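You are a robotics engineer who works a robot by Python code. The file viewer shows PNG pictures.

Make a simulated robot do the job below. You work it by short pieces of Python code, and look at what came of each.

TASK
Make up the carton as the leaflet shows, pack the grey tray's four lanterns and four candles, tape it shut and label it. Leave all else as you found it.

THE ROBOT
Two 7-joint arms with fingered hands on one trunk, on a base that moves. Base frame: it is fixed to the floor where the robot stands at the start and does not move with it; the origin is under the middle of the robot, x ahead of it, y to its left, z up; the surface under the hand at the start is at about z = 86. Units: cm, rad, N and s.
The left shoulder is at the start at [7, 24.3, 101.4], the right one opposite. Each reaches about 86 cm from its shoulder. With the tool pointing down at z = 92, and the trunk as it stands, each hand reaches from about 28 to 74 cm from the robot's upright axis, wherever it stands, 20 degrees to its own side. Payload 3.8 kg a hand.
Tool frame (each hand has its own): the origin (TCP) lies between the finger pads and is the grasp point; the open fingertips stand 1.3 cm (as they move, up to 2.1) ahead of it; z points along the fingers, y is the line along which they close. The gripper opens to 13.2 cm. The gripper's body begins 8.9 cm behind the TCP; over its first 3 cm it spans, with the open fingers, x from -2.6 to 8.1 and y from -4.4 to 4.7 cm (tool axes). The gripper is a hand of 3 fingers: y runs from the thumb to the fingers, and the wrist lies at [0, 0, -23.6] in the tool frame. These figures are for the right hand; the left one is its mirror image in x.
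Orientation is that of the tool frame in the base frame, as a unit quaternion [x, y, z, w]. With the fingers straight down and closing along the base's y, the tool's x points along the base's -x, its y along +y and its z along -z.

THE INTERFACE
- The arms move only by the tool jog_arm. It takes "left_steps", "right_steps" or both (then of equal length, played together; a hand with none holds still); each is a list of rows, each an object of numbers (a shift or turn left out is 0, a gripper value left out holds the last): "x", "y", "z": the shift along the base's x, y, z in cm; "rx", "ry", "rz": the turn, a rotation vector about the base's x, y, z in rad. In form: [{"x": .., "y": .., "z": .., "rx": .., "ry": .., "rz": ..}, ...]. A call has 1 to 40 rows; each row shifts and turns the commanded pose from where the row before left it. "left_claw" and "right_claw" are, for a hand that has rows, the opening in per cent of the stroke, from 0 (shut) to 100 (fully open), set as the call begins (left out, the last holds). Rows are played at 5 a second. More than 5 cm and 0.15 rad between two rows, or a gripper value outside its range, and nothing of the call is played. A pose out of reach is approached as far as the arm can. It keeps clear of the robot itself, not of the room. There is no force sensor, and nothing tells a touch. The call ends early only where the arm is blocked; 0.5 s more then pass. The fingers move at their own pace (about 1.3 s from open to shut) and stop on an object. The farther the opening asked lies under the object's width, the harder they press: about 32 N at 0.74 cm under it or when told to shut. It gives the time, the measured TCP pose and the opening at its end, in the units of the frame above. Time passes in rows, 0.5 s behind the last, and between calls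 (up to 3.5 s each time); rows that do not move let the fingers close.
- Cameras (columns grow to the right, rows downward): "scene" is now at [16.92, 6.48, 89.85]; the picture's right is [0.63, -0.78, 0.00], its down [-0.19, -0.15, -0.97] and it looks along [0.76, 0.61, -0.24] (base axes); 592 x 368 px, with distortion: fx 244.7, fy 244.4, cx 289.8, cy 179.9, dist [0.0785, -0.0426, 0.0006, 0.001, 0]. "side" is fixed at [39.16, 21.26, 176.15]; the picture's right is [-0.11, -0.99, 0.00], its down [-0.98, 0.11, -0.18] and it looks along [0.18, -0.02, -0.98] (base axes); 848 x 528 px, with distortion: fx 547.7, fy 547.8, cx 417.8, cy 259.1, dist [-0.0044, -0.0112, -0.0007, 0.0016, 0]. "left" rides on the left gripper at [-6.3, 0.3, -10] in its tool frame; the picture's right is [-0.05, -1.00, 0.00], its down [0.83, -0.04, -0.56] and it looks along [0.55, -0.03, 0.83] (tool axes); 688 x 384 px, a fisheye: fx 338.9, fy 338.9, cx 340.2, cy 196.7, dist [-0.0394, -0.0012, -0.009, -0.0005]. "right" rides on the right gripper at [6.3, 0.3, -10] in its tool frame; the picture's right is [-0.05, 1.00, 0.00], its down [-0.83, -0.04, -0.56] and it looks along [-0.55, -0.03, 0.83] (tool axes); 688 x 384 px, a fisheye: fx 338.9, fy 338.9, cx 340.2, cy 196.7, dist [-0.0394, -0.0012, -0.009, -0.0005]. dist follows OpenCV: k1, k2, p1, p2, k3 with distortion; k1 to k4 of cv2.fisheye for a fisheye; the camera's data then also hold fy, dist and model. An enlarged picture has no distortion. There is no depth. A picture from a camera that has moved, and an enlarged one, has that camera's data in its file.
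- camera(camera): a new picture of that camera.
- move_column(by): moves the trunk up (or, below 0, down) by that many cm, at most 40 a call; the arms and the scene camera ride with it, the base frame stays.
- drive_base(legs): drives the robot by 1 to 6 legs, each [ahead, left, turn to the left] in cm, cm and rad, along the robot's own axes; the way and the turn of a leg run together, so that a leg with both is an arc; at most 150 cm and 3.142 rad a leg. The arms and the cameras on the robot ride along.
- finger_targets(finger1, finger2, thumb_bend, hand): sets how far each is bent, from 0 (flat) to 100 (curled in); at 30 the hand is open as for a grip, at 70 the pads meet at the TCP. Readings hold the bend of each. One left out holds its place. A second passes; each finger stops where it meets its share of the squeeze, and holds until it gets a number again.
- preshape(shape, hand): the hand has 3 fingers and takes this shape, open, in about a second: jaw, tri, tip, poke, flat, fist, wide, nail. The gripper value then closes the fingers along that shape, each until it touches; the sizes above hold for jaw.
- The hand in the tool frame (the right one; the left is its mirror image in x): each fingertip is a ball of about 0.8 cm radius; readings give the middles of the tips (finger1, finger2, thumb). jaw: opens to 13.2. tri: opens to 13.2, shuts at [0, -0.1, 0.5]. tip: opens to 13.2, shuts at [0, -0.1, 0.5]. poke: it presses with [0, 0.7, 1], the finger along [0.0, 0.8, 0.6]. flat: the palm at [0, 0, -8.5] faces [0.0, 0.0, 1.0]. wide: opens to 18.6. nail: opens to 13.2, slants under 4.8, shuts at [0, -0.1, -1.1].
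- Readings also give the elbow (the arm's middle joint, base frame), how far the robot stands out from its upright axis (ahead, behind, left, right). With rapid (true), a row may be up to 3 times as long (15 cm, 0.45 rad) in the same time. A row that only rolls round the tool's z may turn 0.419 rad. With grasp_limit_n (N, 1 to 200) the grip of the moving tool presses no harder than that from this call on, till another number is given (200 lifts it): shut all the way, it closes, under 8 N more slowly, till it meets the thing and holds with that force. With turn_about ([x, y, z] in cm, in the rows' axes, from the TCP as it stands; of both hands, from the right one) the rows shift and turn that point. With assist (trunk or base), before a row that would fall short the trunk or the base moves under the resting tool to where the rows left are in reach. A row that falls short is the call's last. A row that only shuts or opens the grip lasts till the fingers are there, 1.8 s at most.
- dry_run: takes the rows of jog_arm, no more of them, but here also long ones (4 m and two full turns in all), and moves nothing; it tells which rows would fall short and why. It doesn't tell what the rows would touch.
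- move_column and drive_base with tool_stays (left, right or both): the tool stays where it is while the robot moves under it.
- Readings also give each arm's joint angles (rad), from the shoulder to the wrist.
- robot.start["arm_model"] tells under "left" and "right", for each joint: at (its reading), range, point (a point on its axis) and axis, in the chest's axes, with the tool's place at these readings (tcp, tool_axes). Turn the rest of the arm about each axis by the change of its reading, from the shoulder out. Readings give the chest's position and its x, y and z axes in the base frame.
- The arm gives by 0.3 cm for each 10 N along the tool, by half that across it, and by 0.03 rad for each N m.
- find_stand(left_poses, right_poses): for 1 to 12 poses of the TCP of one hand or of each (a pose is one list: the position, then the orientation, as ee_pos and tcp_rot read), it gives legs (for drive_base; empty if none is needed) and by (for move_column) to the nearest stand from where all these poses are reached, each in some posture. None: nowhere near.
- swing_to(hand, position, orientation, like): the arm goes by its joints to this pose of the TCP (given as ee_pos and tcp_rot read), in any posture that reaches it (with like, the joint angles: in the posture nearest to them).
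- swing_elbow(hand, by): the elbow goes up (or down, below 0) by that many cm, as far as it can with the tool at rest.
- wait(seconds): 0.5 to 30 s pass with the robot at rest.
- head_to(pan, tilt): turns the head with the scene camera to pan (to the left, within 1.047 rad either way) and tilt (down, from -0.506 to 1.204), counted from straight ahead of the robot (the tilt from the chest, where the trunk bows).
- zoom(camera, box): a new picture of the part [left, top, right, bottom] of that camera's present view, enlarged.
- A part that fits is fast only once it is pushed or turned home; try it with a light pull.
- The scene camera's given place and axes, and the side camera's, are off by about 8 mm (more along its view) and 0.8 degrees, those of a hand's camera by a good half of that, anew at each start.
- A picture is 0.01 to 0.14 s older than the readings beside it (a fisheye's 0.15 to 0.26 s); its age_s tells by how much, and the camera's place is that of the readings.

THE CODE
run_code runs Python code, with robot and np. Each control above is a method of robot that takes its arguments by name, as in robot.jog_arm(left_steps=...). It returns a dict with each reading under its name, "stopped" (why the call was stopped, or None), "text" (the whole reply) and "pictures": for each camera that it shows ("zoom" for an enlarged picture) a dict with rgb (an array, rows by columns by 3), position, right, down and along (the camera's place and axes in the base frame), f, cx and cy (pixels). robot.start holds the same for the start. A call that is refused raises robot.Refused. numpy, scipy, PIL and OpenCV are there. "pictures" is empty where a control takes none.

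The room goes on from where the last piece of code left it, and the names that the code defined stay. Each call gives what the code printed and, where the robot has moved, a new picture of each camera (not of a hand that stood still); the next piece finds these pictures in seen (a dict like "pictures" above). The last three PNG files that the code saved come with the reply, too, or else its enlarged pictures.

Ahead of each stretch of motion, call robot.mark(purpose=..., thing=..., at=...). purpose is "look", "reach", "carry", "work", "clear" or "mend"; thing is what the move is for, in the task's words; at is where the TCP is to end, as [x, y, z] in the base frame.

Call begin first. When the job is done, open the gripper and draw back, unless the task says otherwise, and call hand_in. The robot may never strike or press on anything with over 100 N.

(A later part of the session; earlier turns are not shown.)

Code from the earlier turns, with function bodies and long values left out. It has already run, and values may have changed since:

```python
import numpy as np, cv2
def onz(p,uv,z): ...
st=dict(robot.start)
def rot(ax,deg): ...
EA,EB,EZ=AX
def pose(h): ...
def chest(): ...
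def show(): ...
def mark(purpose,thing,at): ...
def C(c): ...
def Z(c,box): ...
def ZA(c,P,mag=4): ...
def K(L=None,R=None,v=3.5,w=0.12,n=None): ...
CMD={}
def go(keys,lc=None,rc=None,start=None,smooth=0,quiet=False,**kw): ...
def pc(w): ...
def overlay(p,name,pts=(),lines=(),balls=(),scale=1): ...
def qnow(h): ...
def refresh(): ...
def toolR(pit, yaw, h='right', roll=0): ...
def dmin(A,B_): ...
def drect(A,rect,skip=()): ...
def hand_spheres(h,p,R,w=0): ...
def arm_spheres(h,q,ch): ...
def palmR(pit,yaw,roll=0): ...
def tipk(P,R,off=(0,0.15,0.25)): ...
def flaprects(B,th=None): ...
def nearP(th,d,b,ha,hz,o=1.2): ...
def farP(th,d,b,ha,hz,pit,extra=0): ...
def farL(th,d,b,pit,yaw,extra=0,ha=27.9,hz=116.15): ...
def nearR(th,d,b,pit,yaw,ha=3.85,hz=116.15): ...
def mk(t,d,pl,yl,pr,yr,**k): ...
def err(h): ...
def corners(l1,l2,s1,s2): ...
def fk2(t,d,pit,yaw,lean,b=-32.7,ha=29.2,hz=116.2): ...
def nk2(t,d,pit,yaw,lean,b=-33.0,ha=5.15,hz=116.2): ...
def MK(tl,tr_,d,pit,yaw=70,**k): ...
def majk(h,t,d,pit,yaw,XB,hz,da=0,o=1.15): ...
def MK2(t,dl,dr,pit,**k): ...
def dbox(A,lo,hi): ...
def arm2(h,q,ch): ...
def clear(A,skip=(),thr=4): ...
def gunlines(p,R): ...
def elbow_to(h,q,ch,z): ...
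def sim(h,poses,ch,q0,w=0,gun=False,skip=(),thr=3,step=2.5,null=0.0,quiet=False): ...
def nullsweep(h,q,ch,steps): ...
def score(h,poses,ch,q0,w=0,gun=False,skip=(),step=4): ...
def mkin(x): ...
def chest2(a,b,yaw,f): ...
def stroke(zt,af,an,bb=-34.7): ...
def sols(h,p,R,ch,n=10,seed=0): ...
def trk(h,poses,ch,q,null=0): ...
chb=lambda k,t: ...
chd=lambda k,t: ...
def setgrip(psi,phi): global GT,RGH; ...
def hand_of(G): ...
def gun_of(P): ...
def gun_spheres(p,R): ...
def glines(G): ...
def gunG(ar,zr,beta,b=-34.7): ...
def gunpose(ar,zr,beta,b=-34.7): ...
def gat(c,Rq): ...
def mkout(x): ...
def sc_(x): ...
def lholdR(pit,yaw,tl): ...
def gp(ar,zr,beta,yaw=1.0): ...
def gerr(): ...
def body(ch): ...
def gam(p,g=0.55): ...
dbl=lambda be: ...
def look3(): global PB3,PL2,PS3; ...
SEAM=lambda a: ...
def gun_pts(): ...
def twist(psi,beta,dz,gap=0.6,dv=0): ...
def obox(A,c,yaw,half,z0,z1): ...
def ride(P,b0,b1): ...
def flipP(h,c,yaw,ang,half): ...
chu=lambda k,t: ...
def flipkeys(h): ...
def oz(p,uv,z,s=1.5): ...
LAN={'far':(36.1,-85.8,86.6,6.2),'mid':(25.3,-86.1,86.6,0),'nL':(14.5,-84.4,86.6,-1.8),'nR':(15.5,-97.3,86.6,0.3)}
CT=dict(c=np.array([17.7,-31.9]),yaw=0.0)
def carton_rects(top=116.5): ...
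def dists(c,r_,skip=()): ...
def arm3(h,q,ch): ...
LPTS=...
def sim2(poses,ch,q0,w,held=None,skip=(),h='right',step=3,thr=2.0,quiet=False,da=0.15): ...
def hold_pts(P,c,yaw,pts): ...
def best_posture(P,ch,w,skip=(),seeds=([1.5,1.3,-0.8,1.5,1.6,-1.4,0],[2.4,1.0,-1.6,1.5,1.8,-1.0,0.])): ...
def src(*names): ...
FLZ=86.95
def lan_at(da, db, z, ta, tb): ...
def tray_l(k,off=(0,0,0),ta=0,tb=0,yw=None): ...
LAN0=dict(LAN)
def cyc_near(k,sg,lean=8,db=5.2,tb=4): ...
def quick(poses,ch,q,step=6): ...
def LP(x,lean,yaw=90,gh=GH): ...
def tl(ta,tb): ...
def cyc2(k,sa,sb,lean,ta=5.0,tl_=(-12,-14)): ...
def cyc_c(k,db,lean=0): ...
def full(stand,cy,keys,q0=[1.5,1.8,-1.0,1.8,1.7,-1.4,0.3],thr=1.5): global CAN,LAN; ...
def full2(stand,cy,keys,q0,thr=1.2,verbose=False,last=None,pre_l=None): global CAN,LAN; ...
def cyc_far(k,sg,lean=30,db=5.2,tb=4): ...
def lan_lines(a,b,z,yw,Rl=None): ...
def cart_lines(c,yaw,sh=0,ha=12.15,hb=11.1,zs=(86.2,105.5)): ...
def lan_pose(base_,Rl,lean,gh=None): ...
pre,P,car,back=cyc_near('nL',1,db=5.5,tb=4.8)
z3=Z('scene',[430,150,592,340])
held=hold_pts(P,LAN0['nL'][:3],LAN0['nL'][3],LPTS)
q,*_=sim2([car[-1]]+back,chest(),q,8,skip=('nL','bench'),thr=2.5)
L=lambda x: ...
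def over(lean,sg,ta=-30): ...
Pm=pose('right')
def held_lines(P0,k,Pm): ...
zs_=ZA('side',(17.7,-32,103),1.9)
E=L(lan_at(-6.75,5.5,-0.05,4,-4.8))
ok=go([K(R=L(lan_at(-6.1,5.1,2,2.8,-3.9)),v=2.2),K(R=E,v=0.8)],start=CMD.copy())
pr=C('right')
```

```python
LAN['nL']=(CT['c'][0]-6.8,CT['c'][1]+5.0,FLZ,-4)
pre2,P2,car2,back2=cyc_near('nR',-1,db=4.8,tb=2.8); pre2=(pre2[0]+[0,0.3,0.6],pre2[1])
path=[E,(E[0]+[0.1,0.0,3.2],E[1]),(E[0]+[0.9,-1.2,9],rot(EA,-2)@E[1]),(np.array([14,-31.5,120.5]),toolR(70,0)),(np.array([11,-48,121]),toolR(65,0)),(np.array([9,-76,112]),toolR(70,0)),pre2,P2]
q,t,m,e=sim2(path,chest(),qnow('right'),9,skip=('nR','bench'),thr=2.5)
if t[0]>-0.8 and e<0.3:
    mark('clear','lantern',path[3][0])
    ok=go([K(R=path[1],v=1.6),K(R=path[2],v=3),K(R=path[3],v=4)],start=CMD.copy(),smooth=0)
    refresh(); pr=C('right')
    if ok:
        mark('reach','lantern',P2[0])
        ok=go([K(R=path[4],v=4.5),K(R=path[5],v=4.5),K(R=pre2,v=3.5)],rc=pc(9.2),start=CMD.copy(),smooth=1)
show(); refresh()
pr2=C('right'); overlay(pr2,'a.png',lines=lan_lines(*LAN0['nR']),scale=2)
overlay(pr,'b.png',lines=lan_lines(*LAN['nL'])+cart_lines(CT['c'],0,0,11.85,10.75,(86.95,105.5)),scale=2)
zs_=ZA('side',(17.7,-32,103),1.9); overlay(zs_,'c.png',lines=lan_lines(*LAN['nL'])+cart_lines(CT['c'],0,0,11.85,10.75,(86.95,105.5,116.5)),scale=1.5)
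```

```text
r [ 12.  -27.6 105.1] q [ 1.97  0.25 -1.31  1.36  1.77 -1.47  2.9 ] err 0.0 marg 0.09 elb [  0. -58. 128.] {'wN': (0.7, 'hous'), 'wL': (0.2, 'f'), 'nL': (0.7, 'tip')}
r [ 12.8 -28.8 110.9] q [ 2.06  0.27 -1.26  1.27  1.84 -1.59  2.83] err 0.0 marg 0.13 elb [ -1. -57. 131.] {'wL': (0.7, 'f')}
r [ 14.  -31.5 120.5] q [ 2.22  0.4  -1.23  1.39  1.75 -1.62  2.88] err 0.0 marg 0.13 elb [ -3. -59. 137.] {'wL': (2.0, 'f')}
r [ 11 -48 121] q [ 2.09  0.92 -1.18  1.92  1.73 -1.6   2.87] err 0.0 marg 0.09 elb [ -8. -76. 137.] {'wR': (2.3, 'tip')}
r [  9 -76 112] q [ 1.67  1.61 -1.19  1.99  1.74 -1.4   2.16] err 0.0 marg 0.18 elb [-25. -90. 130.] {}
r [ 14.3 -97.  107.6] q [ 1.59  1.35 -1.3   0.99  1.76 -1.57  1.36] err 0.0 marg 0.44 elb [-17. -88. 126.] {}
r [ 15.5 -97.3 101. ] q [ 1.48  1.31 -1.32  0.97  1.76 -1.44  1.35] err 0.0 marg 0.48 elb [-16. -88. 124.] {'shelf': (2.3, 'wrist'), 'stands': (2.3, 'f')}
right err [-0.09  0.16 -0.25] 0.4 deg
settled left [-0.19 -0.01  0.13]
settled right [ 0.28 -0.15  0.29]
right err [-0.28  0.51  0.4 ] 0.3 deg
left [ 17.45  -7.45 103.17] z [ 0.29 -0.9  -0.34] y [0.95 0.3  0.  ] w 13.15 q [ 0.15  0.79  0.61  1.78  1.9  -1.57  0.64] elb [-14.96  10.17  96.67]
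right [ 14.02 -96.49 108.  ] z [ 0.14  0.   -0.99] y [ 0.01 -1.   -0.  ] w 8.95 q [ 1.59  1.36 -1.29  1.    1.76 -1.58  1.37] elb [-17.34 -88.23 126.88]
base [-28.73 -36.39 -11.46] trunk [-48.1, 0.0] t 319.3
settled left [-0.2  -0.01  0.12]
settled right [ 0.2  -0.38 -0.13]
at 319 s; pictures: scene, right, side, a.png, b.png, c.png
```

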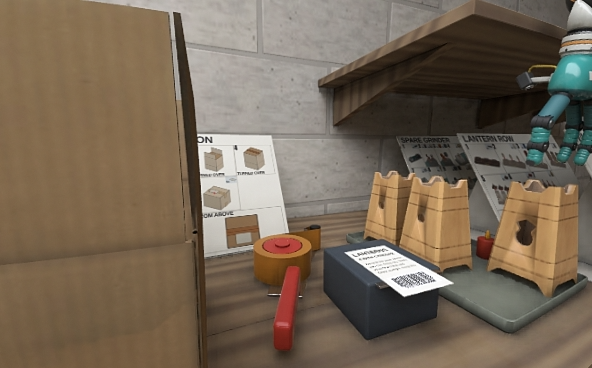

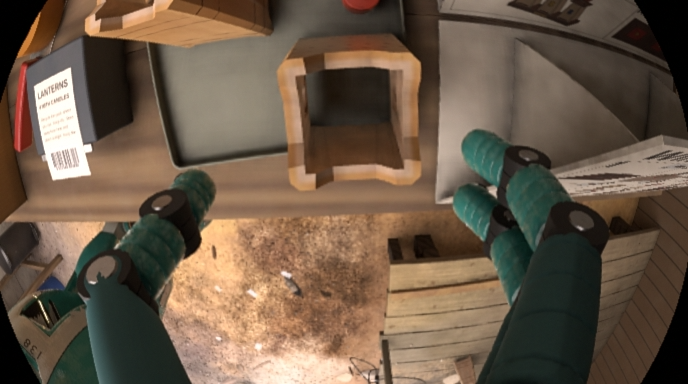

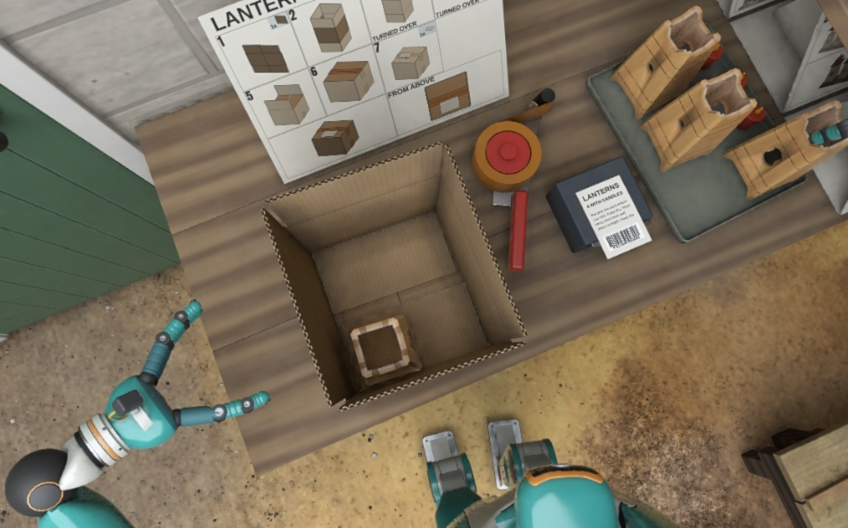

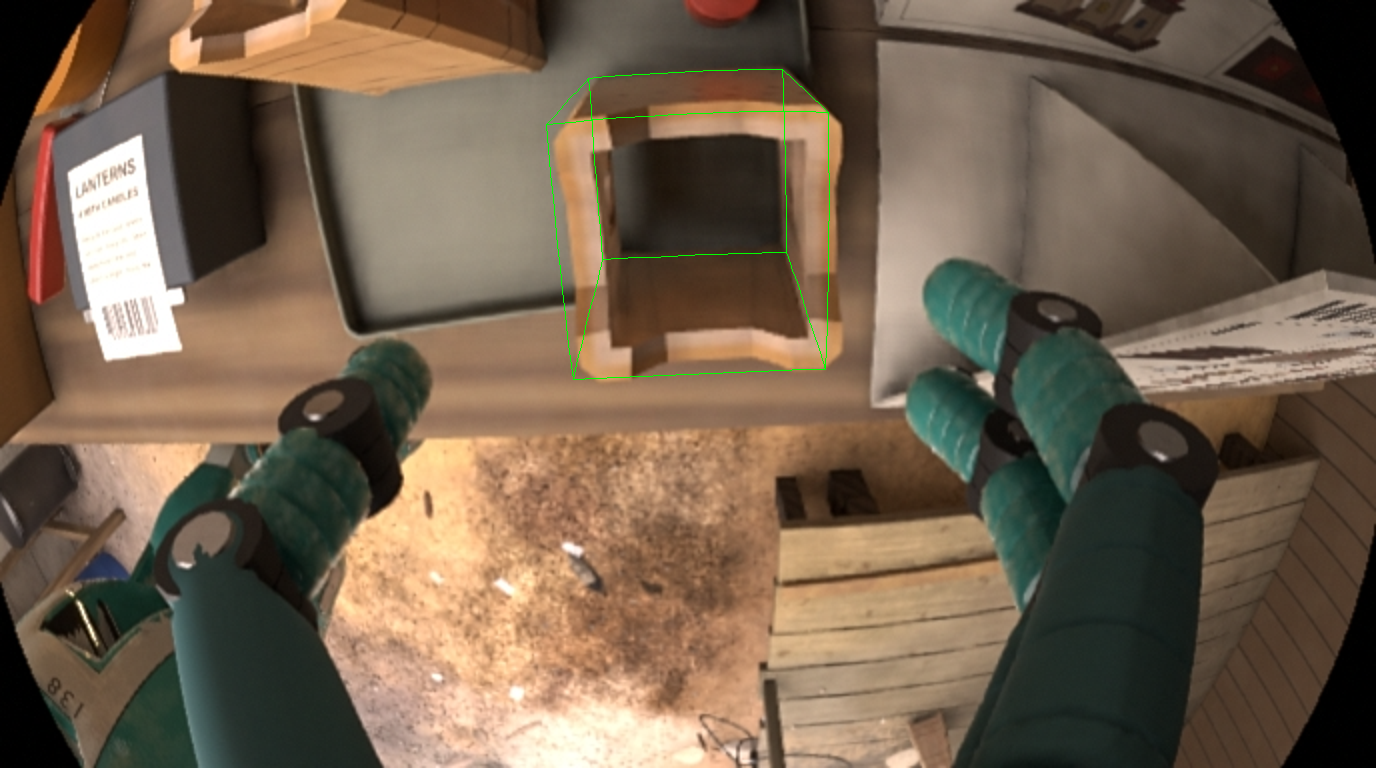

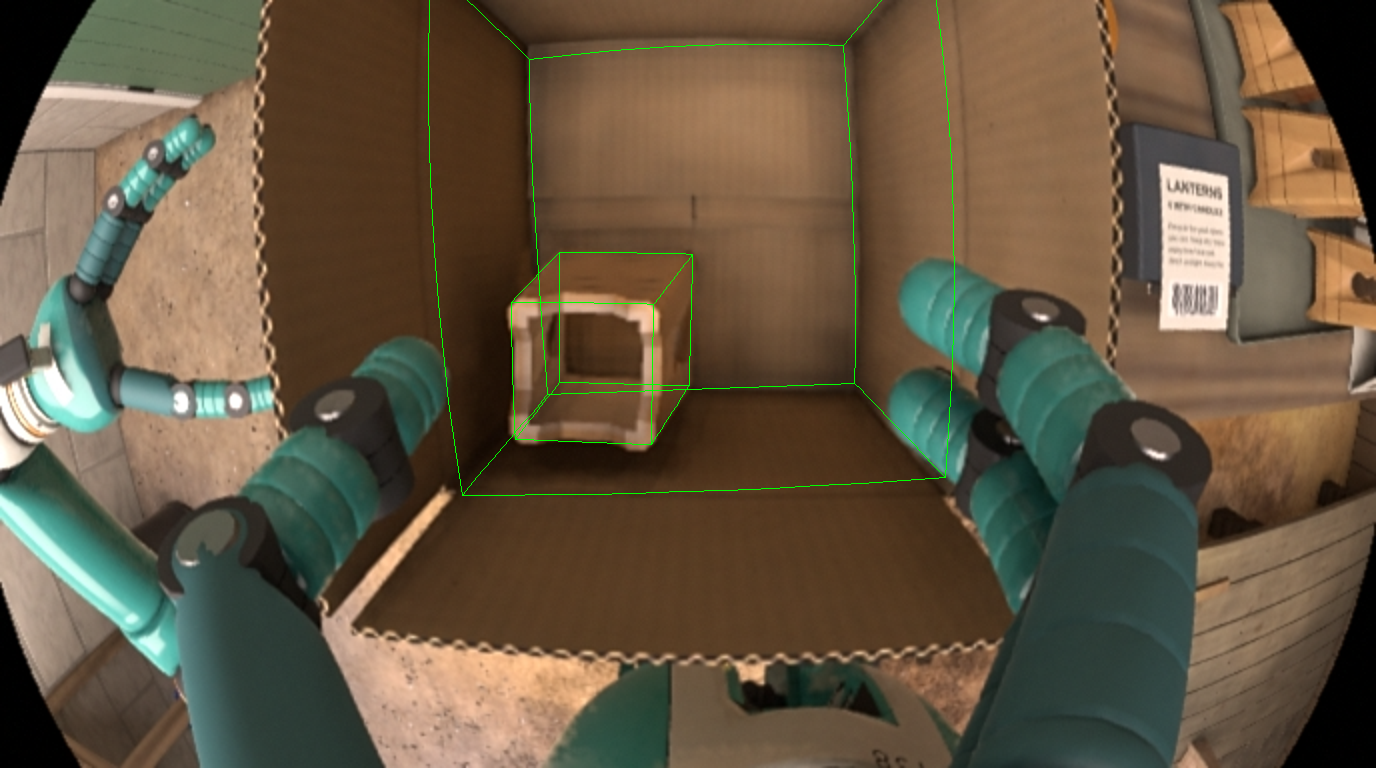

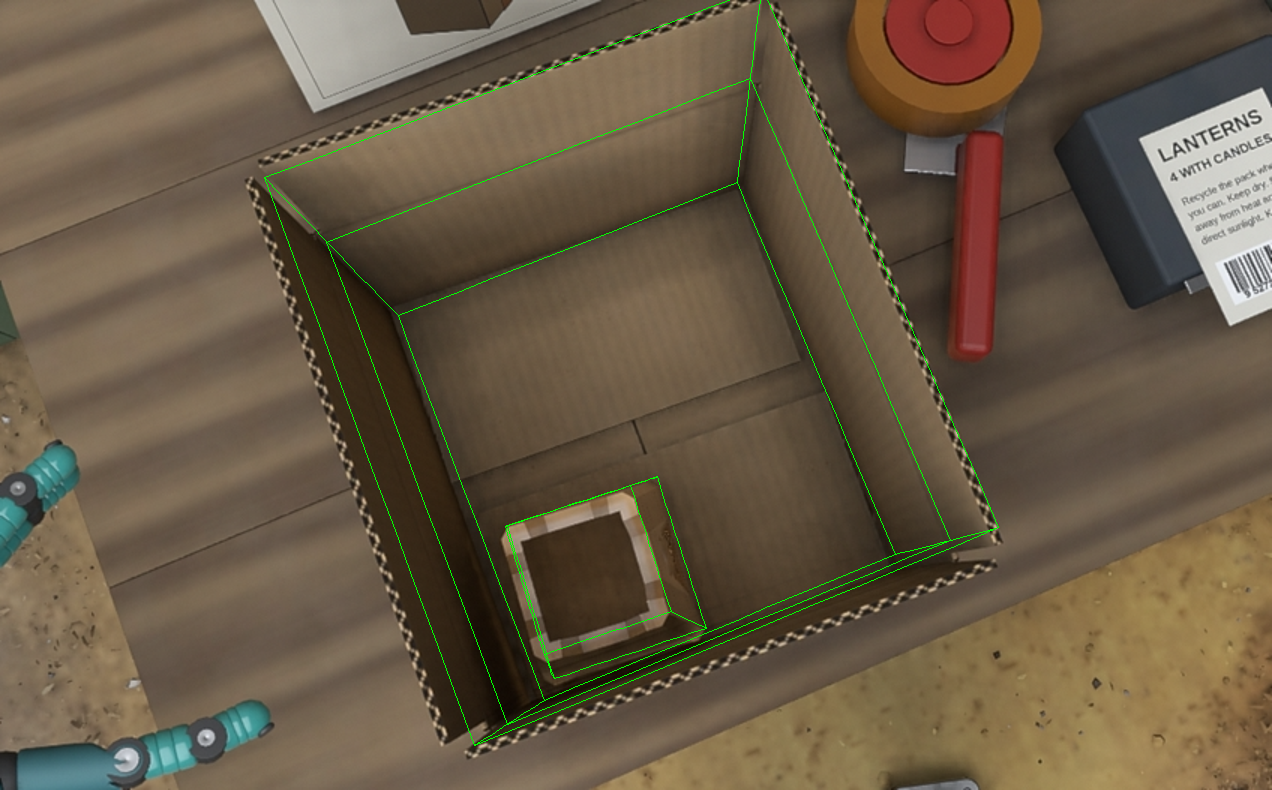

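```python
CT.update(c=np.array([17.48,-31.47]),yaw=-1.25); CR_=carton_rects(); LAN['nL']=(10.7,-26.75,FLZ,-4)
LAN0['nR']=(15.6,-97.5,86.6,0.0)
pre2,P2,car2,back2=cyc_near('nR',-1,db=5.35,tb=3.3); car2[2:5]=over(8,-1)
car2[1]=L(((13.5,-80,97.5),rot(EB,-10)))
car2[5]=L(lan_at(-1.5,-3.0,22,-15,0)); car2[6]=L(lan_at(-4,-4.7,10,-2,2))
held=hold_pts(P2,LAN0['nR'][:3],LAN0['nR'][3],LPTS)
q,t,m,e=sim2([pose('right'),P2],chest(),qnow('right'),9,skip=('nR','bench'),thr=2.5)
q,t,m,e=sim2([P2]+car2,chest(),q,6.4,held=held,skip=('nR','bench'),thr=2.5)
mark('reach','lantern',P2[0])
ok=go([K(R=P2,v=2)],start=CMD.copy())
if ok: go([K(R=P2,n=1)],rc=0,start=CMD.copy(),grasp_limit_n=20)
print(st['right_width']); refresh()
pr=C('right'); overlay(pr,'a.png',lines=lan_lines(*LAN0['nR']),scale=2)
```

```text
r [ 15.6 -97.5 101. ] q [ 1.48  1.3  -1.31  0.95  1.76 -1.44  1.35] err 0.0 marg 0.47 elb [-16. -88. 124.] {'shelf': (2.2, 'wrist'), 'stands': (2.1, 'f')}
r [ 15.3 -97.5 104. ] q [ 1.53  1.31 -1.3   0.94  1.76 -1.5   1.34] err 0.0 marg 0.50 elb [-16. -88. 125.] {'shelf': (1.9, 'wrist'), 'stands': (2.2, 'f'), 'rimR': (0.0, 'load'), 'c3': (2.0, 'load')}
r [ 11.  -80.  111.7] q [ 1.64  1.58 -1.21  1.82  1.75 -1.43  2.01] err 0.0 marg 0.53 elb [-24. -90. 129.] {'mid': (1.6, 'load')}
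r [  9.5 -57.  132.8] q [ 2.17  1.19 -1.04  1.87  1.78 -1.7   2.63] err 0.0 marg 0.31 elb [-15. -81. 139.] {}
r [ 10.1 -39.3 134.9] q [ 2.39  0.71 -1.12  1.64  1.7  -1.72  2.91] err 0.0 marg 0.09 elb [-10. -67. 144.] {}
r [ 11.2 -32.3 134.1] q [ 2.44  0.5  -1.15  1.42  1.69 -1.7   2.91] err 0.0 marg 0.09 elb [ -9. -60. 144.] {}
r [ 12.2 -34.4 124. ] q [ 2.25  0.51 -1.19  1.51  1.76 -1.66  2.93] err 0.0 marg 0.07 elb [ -5. -62. 139.] {}
r [ 12.9 -35.6 111.6] q [ 2.05  0.45 -1.29  1.51  1.77 -1.6   2.9 ] err 0.0 marg 0.07 elb [ -1. -63. 133.] {'nL': (0.7, 'load'), 'wR': (0.2, 'f')}
r [ 11.7 -35.9 101.9] q [ 1.9   0.39 -1.38  1.55  1.72 -1.52  2.92] err 0.0 marg 0.08 elb [  0. -63. 127.] {'wR': (0.0, 'f'), 'nL': (0.2, 'f'), 'wN': (0.6, 'load')}
right err [0.05 0.08 0.13] 0.2 deg
right err [0.04 0.07 0.08] 0.2 deg
6.35
settled left [-0.2  -0.02  0.13]
settled right [ 0.14 -0.21  0.02]
at 322 s; pictures: scene, right, side, a.png
```

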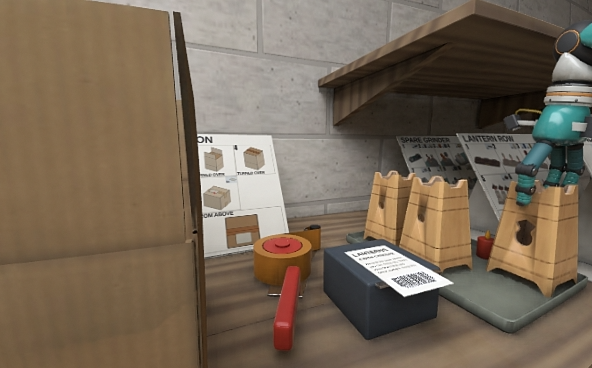

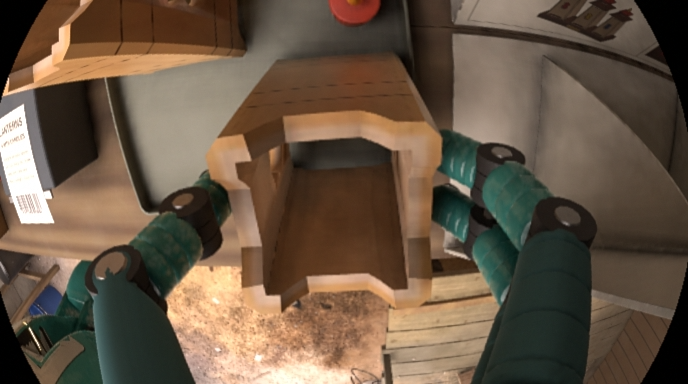

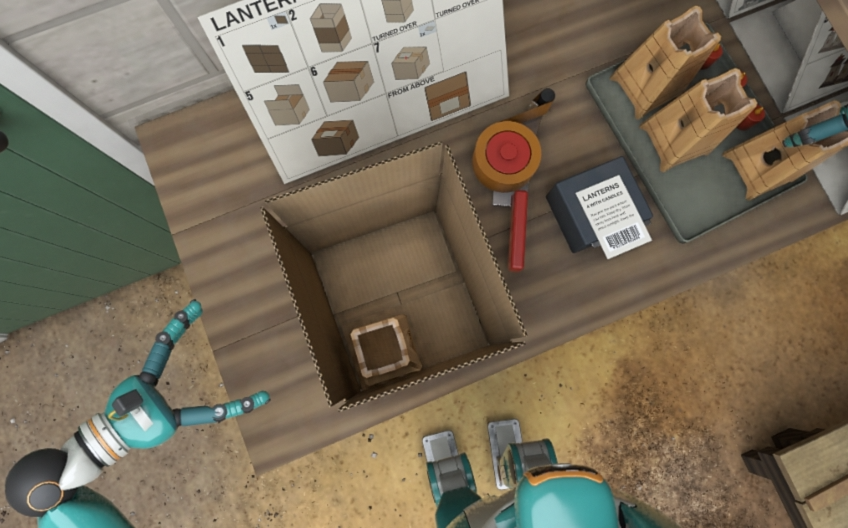

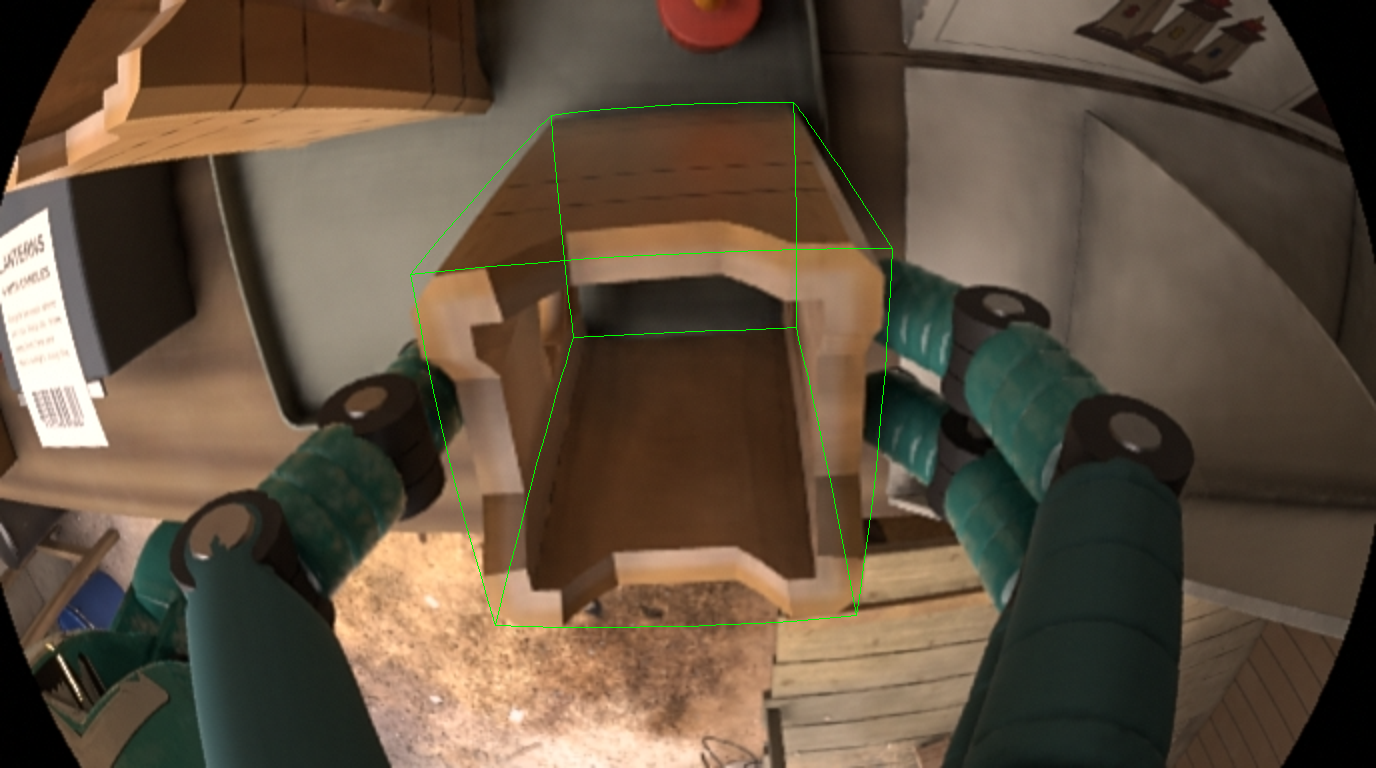

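```python
car2[0]=L(tray_l('nR',(-0.3,0.3,3))); car2[1]=L(((12,-81,97.5),rot(EB,-8)))
car2[6]=L(lan_at(-3.5,-4.6,10,-2,2.2))
E2=L(lan_at(-6.75,-5.35,-0.05,4,3.5))
mark('carry','lantern',E2[0])
ok=go([K(R=car2[0],v=1.6),K(R=car2[1],v=3.5),K(R=car2[2],v=4.5),K(R=car2[3],v=4),K(R=car2[4],v=3),K(R=car2[5],v=3),K(R=car2[6],v=2.5),K(R=L(lan_at(-6.1,-5.25,2,2.8,3.3)),v=2.2),K(R=E2,v=0.8)],start=CMD.copy(),smooth=1)
if ok:
    mark('clear','lantern',E2[0])
    go([K(R=E2,n=1)],rc=pc(7.4),start=CMD.copy())
show(); refresh()
pr=C('right'); c_=lan_at(-6.75,-5.35,0,0,0)[0]; overlay(pr,'a.png',lines=lan_lines(*c_,CT['yaw'])+lan_lines(*LAN['nL'])+cart_lines(CT['c'],CT['yaw'],0,11.85,10.75,(86.95,105.5)),scale=2)
```

```text
right err [-0.07  0.16  0.16] 0.2 deg
right err [-0.07  0.12  0.17] 0.3 deg
left [ 17.46  -7.48 103.16] z [ 0.29 -0.9  -0.34] y [0.95 0.3  0.  ] w 13.15 q [ 0.15  0.79  0.61  1.79  1.9  -1.57  0.64] elb [-14.82  10.41  96.56]
right [ 11.56 -35.7  102.  ] z [ 0.07 -0.06 -1.  ] y [-0.02 -1.    0.06] w 7.4 q [ 1.92  0.39 -1.39  1.54  1.72 -1.52  2.93] elb [  0.36 -62.49 127.45]
base [-28.73 -36.39 -11.46] trunk [-48.1, 0.0] t 332.4
settled left [-0.2  -0.01  0.13]
settled right [ 0.25 -0.16 -0.1 ]
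at 332 s; pictures: scene, right, side, a.png
```

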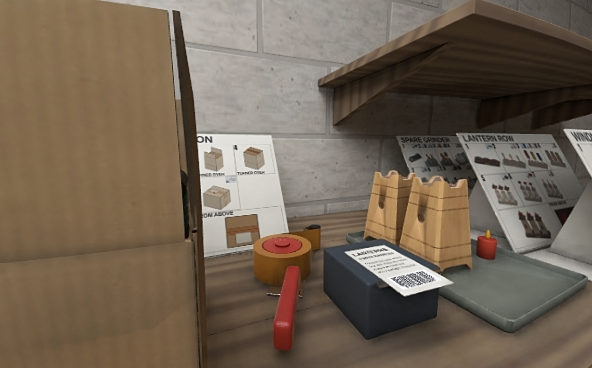

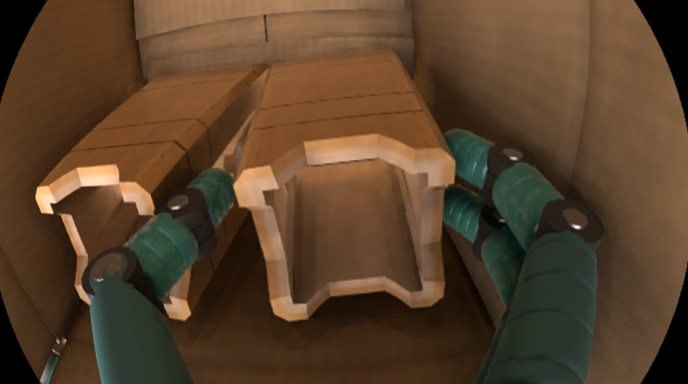

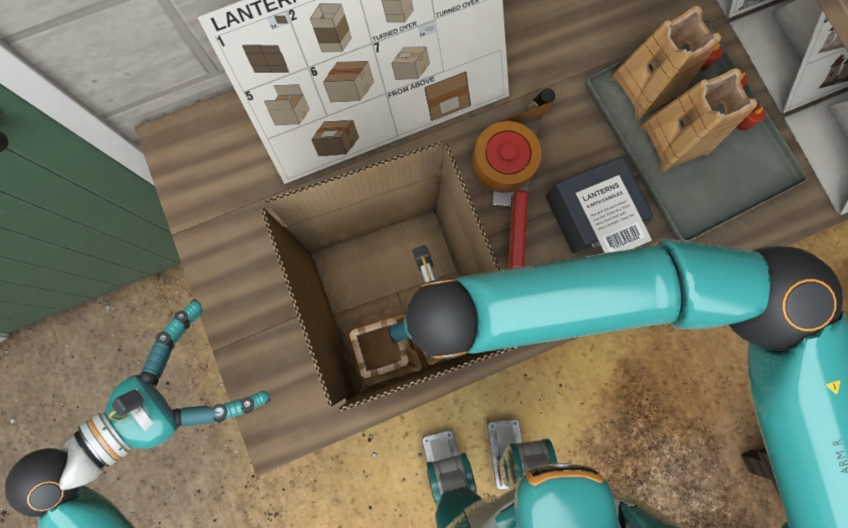

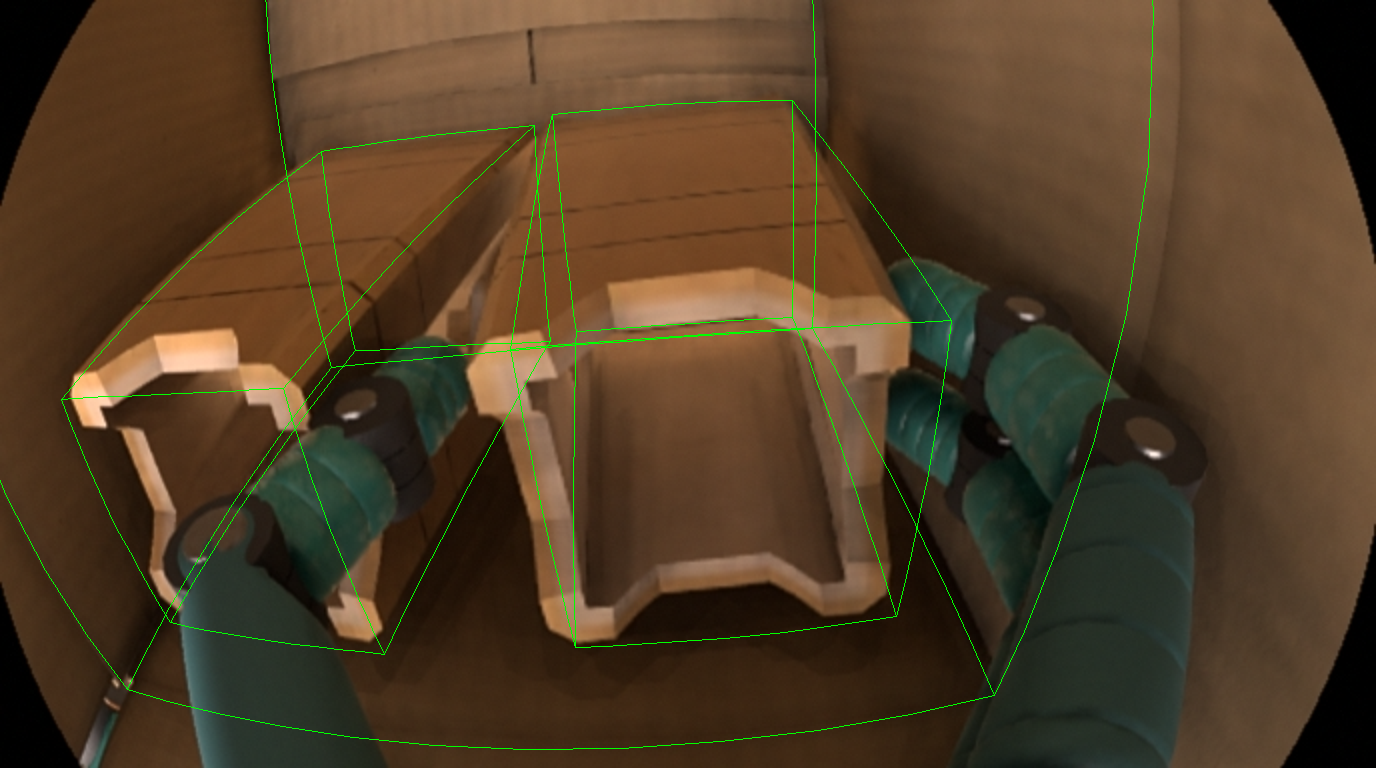

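```python
LAN['nR']=(*lan_at(-6.75,-5.35,0,0,0)[0],CT['yaw'])
pre3,P3,car3,back3=cyc_far('mid',1,db=5.3,tb=4.6)
pre3=(np.array([17.5,-85.7,104.0]),toolR(56,0))
path=[E2,(E2[0]+[0.1,0.0,3.4],E2[1]),(E2[0]+[1.0,1.0,9],rot(EA,2)@E2[1]),(np.array([14,-33.5,120.5]),toolR(70,0)),(np.array([11,-49,121]),toolR(60,0)),(np.array([9,-74,108]),toolR(52,0)),pre3,P3]
q,t,m,e=sim2(path,chest(),qnow('right'),8,skip=('mid','bench'),thr=2.5)
if t[0]>-0.8 and e<0.3:
    mark('clear','lantern',path[3][0])
    ok=go([K(R=path[1],v=1.4),K(R=path[2],v=3),K(R=path[3],v=4)],start=CMD.copy(),smooth=0)
    refresh(); pr=C('right')
    if ok:
        mark('reach','lantern',P3[0])
        ok=go([K(R=path[4],v=4.5),K(R=path[5],v=4.5),K(R=pre3,v=3.5)],rc=pc(9.2),start=CMD.copy(),smooth=1)
show(); refresh()
pr2=Z('right',[150,0,550,250]); overlay(pr2,'a.png',lines=lan_lines(*LAN0['mid'])+lan_lines(*LAN0['far']),scale=1.3)
overlay(pr,'b.png',lines=lan_lines(*LAN['nL'])+lan_lines(*LAN['nR'])+cart_lines(CT['c'],CT['yaw'],0,11.85,10.75,(86.95,105.5)),scale=2)
zs_=ZA('side',(17.7,-32,103),1.9); overlay(zs_,'c.png',lines=lan_lines(*LAN['nL'])+lan_lines(*LAN['nR'])+cart_lines(CT['c'],CT['yaw'],0,11.85,10.75,(86.95,105.5,116.5)),scale=1.5)
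```

```text
r [ 11.7 -35.8 105.2] q [ 1.96  0.41 -1.35  1.52  1.77 -1.57  2.9 ] err 0.0 marg 0.09 elb [ -0. -62. 129.] {'wN': (0.7, 'hous'), 'wR': (-0.0, 'f'), 'nL': (0.1, 'f'), 'nR': (-0.0, 'tip')}
r [ 12.6 -34.8 110.8] q [ 2.03  0.4  -1.28  1.41  1.84 -1.64  2.84] err 0.0 marg 0.13 elb [ -1. -61. 132.] {'wR': (0.4, 'f'), 'nL': (2.1, 'tip'), 'nR': (2.4, 'tip')}
r [ 14.  -33.5 120.5] q [ 2.2   0.46 -1.23  1.45  1.74 -1.62  2.87] err 0.0 marg 0.13 elb [ -3. -61. 137.] {'wR': (1.5, 'f')}
r [ 11 -49 121] q [ 2.08  0.98 -1.18  2.01  1.66 -1.56  2.9 ] err 0.0 marg 0.08 elb [ -9. -77. 137.] {'wR': (2.4, 'tip')}
r [  9 -74 108] q [ 1.55  1.77 -1.27  2.32  1.36 -0.98  2.44] err 0.0 marg 0.11 elb [-30. -91. 129.] {}
r [ 17.5 -85.7 104. ] q [ 1.47  1.6  -1.35  1.76  1.59 -0.88  1.92] err 0.0 marg 0.27 elb [-25. -91. 127.] {}
r [ 25.3 -86.1 101. ] q [ 1.49  1.31 -1.36  1.36  1.63 -0.96  1.78] err 0.0 marg 0.87 elb [-16. -88. 124.] {}
right err [-0.12  0.16  0.  ] 0.3 deg
settled left [-0.2  -0.01  0.12]
settled right [ 0.1  -0.17  0.1 ]
right err [-0.12 -0.03  0.13] 0.3 deg
left [ 17.47  -7.46 103.19] z [ 0.29 -0.9  -0.34] y [0.95 0.3  0.  ] w 13.15 q [ 0.15  0.79  0.61  1.79  1.9  -1.56  0.64] elb [-15.2   10.35  96.25]
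right [ 17.38 -85.73 104.13] z [ 0.56  0.   -0.83] y [ 0. -1. -0.] w 8.67 q [ 1.47  1.61 -1.34  1.76  1.6  -0.89  1.91] elb [-25.25 -90.76 126.57]
base [-28.72 -36.39 -11.46] trunk [-48.1, 0.0] t 338.0
settled left [-0.21 -0.01  0.13]
settled right [ 0.04 -0.14  0.13]
at 338 s; pictures: scene, right, side, a.png, b.png, c.png
```

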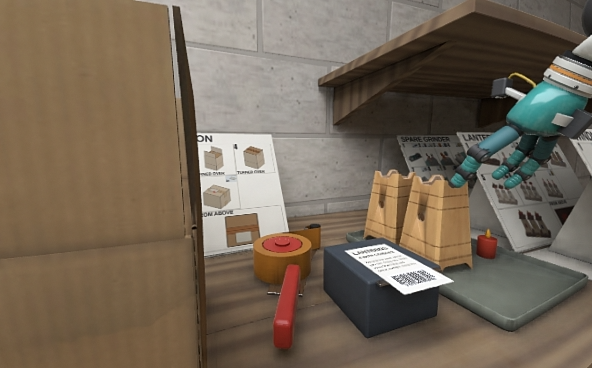

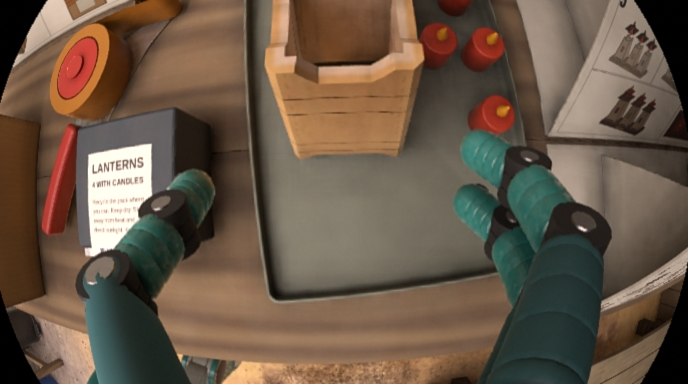

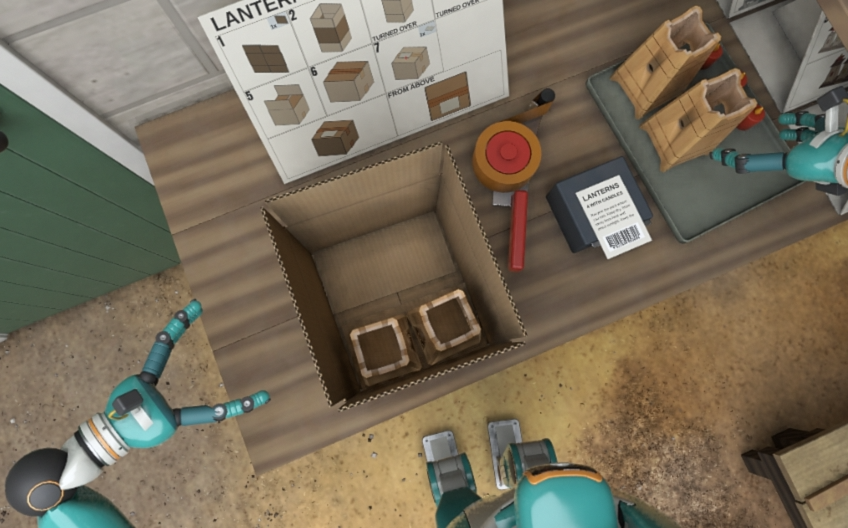

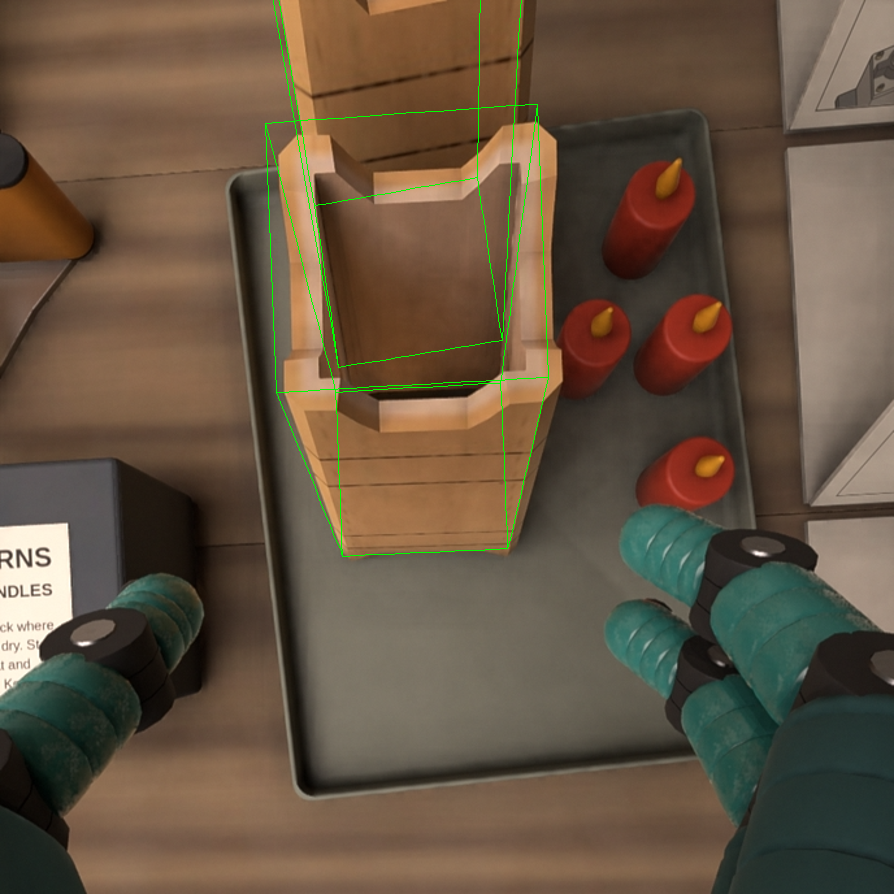

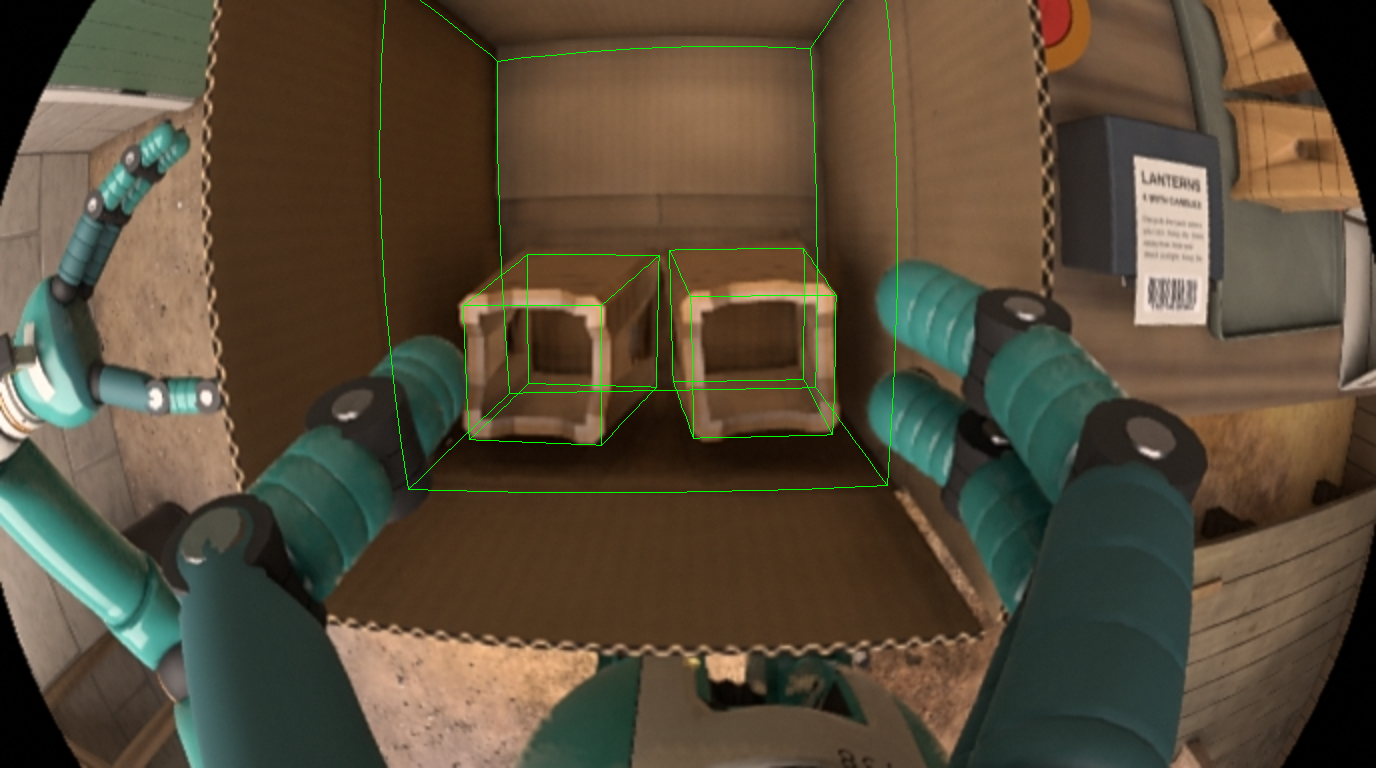

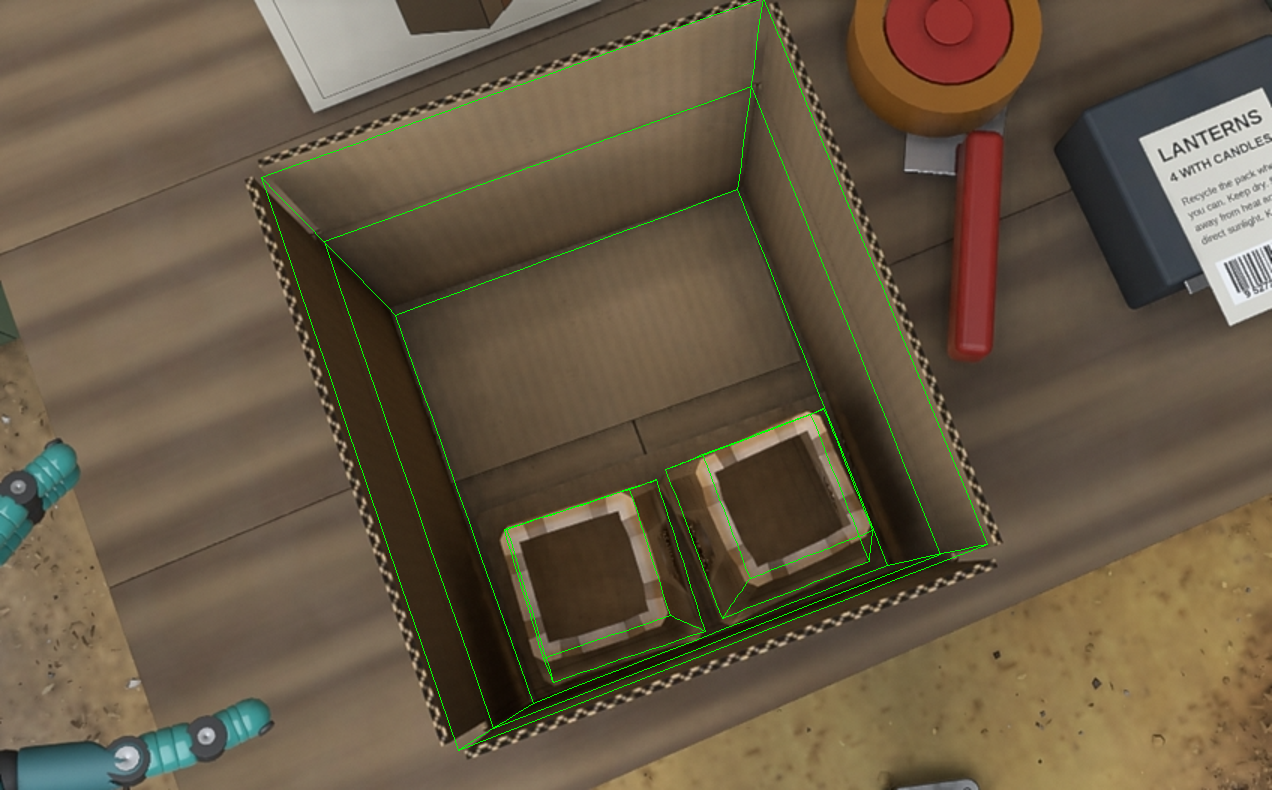

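```python
for k,top,bas in (('c1',(659,192),(631,252)),('c2',(698,325),(663,368)),('c4',(596,329),(576,372)),('c3',(698,466),None)):
    print(k,onz(pr2,np.array(top)/1.3,91.7),None if bas is None else onz(pr2,np.array(bas)/1.3,86.6))
LAN0['mid']=(25.2,-86.3,86.6,0.0)
pre3_,P3,car3,back3=cyc_far('mid',1,db=5.3,tb=4.6)
mark('reach','lantern',P3[0])
ok=go([K(R=(P3[0]+[-2.2,0,1.2],P3[1]),v=2.5),K(R=P3,v=1.3)],start=CMD.copy())
if ok: go([K(R=P3,n=1)],rc=0,start=CMD.copy(),grasp_limit_n=20)
print(st['right_width']); refresh()
pr=C('right'); overlay(pr,'a.png',lines=lan_lines(*LAN0['mid']),scale=2)
z3=Z('scene',[350,150,512,300]); overlay(z3,'b.png',lines=lan_lines(*LAN0['mid']),scale=1.5)
```

```text
c1 [ 35.72 -97.21  91.7 ] [ 36.49 -97.86  86.6 ]
c2 [ 29.69 -98.67  91.7 ] [ 30.14 -99.29  86.6 ]
c4 [ 29.77 -94.18  91.7 ] [ 30.18 -94.66  86.6 ]
c3 [ 23.43 -98.4   91.7 ] None
right err [-0.13  0.19 -0.16] 0.5 deg
right err [-0.14  0.21 -0.15] 0.5 deg
6.29
settled left [-0.2  -0.01  0.12]
settled right [ 0.3  -0.36  0.27]
at 341 s; pictures: scene, right, side, a.png, b.png
```

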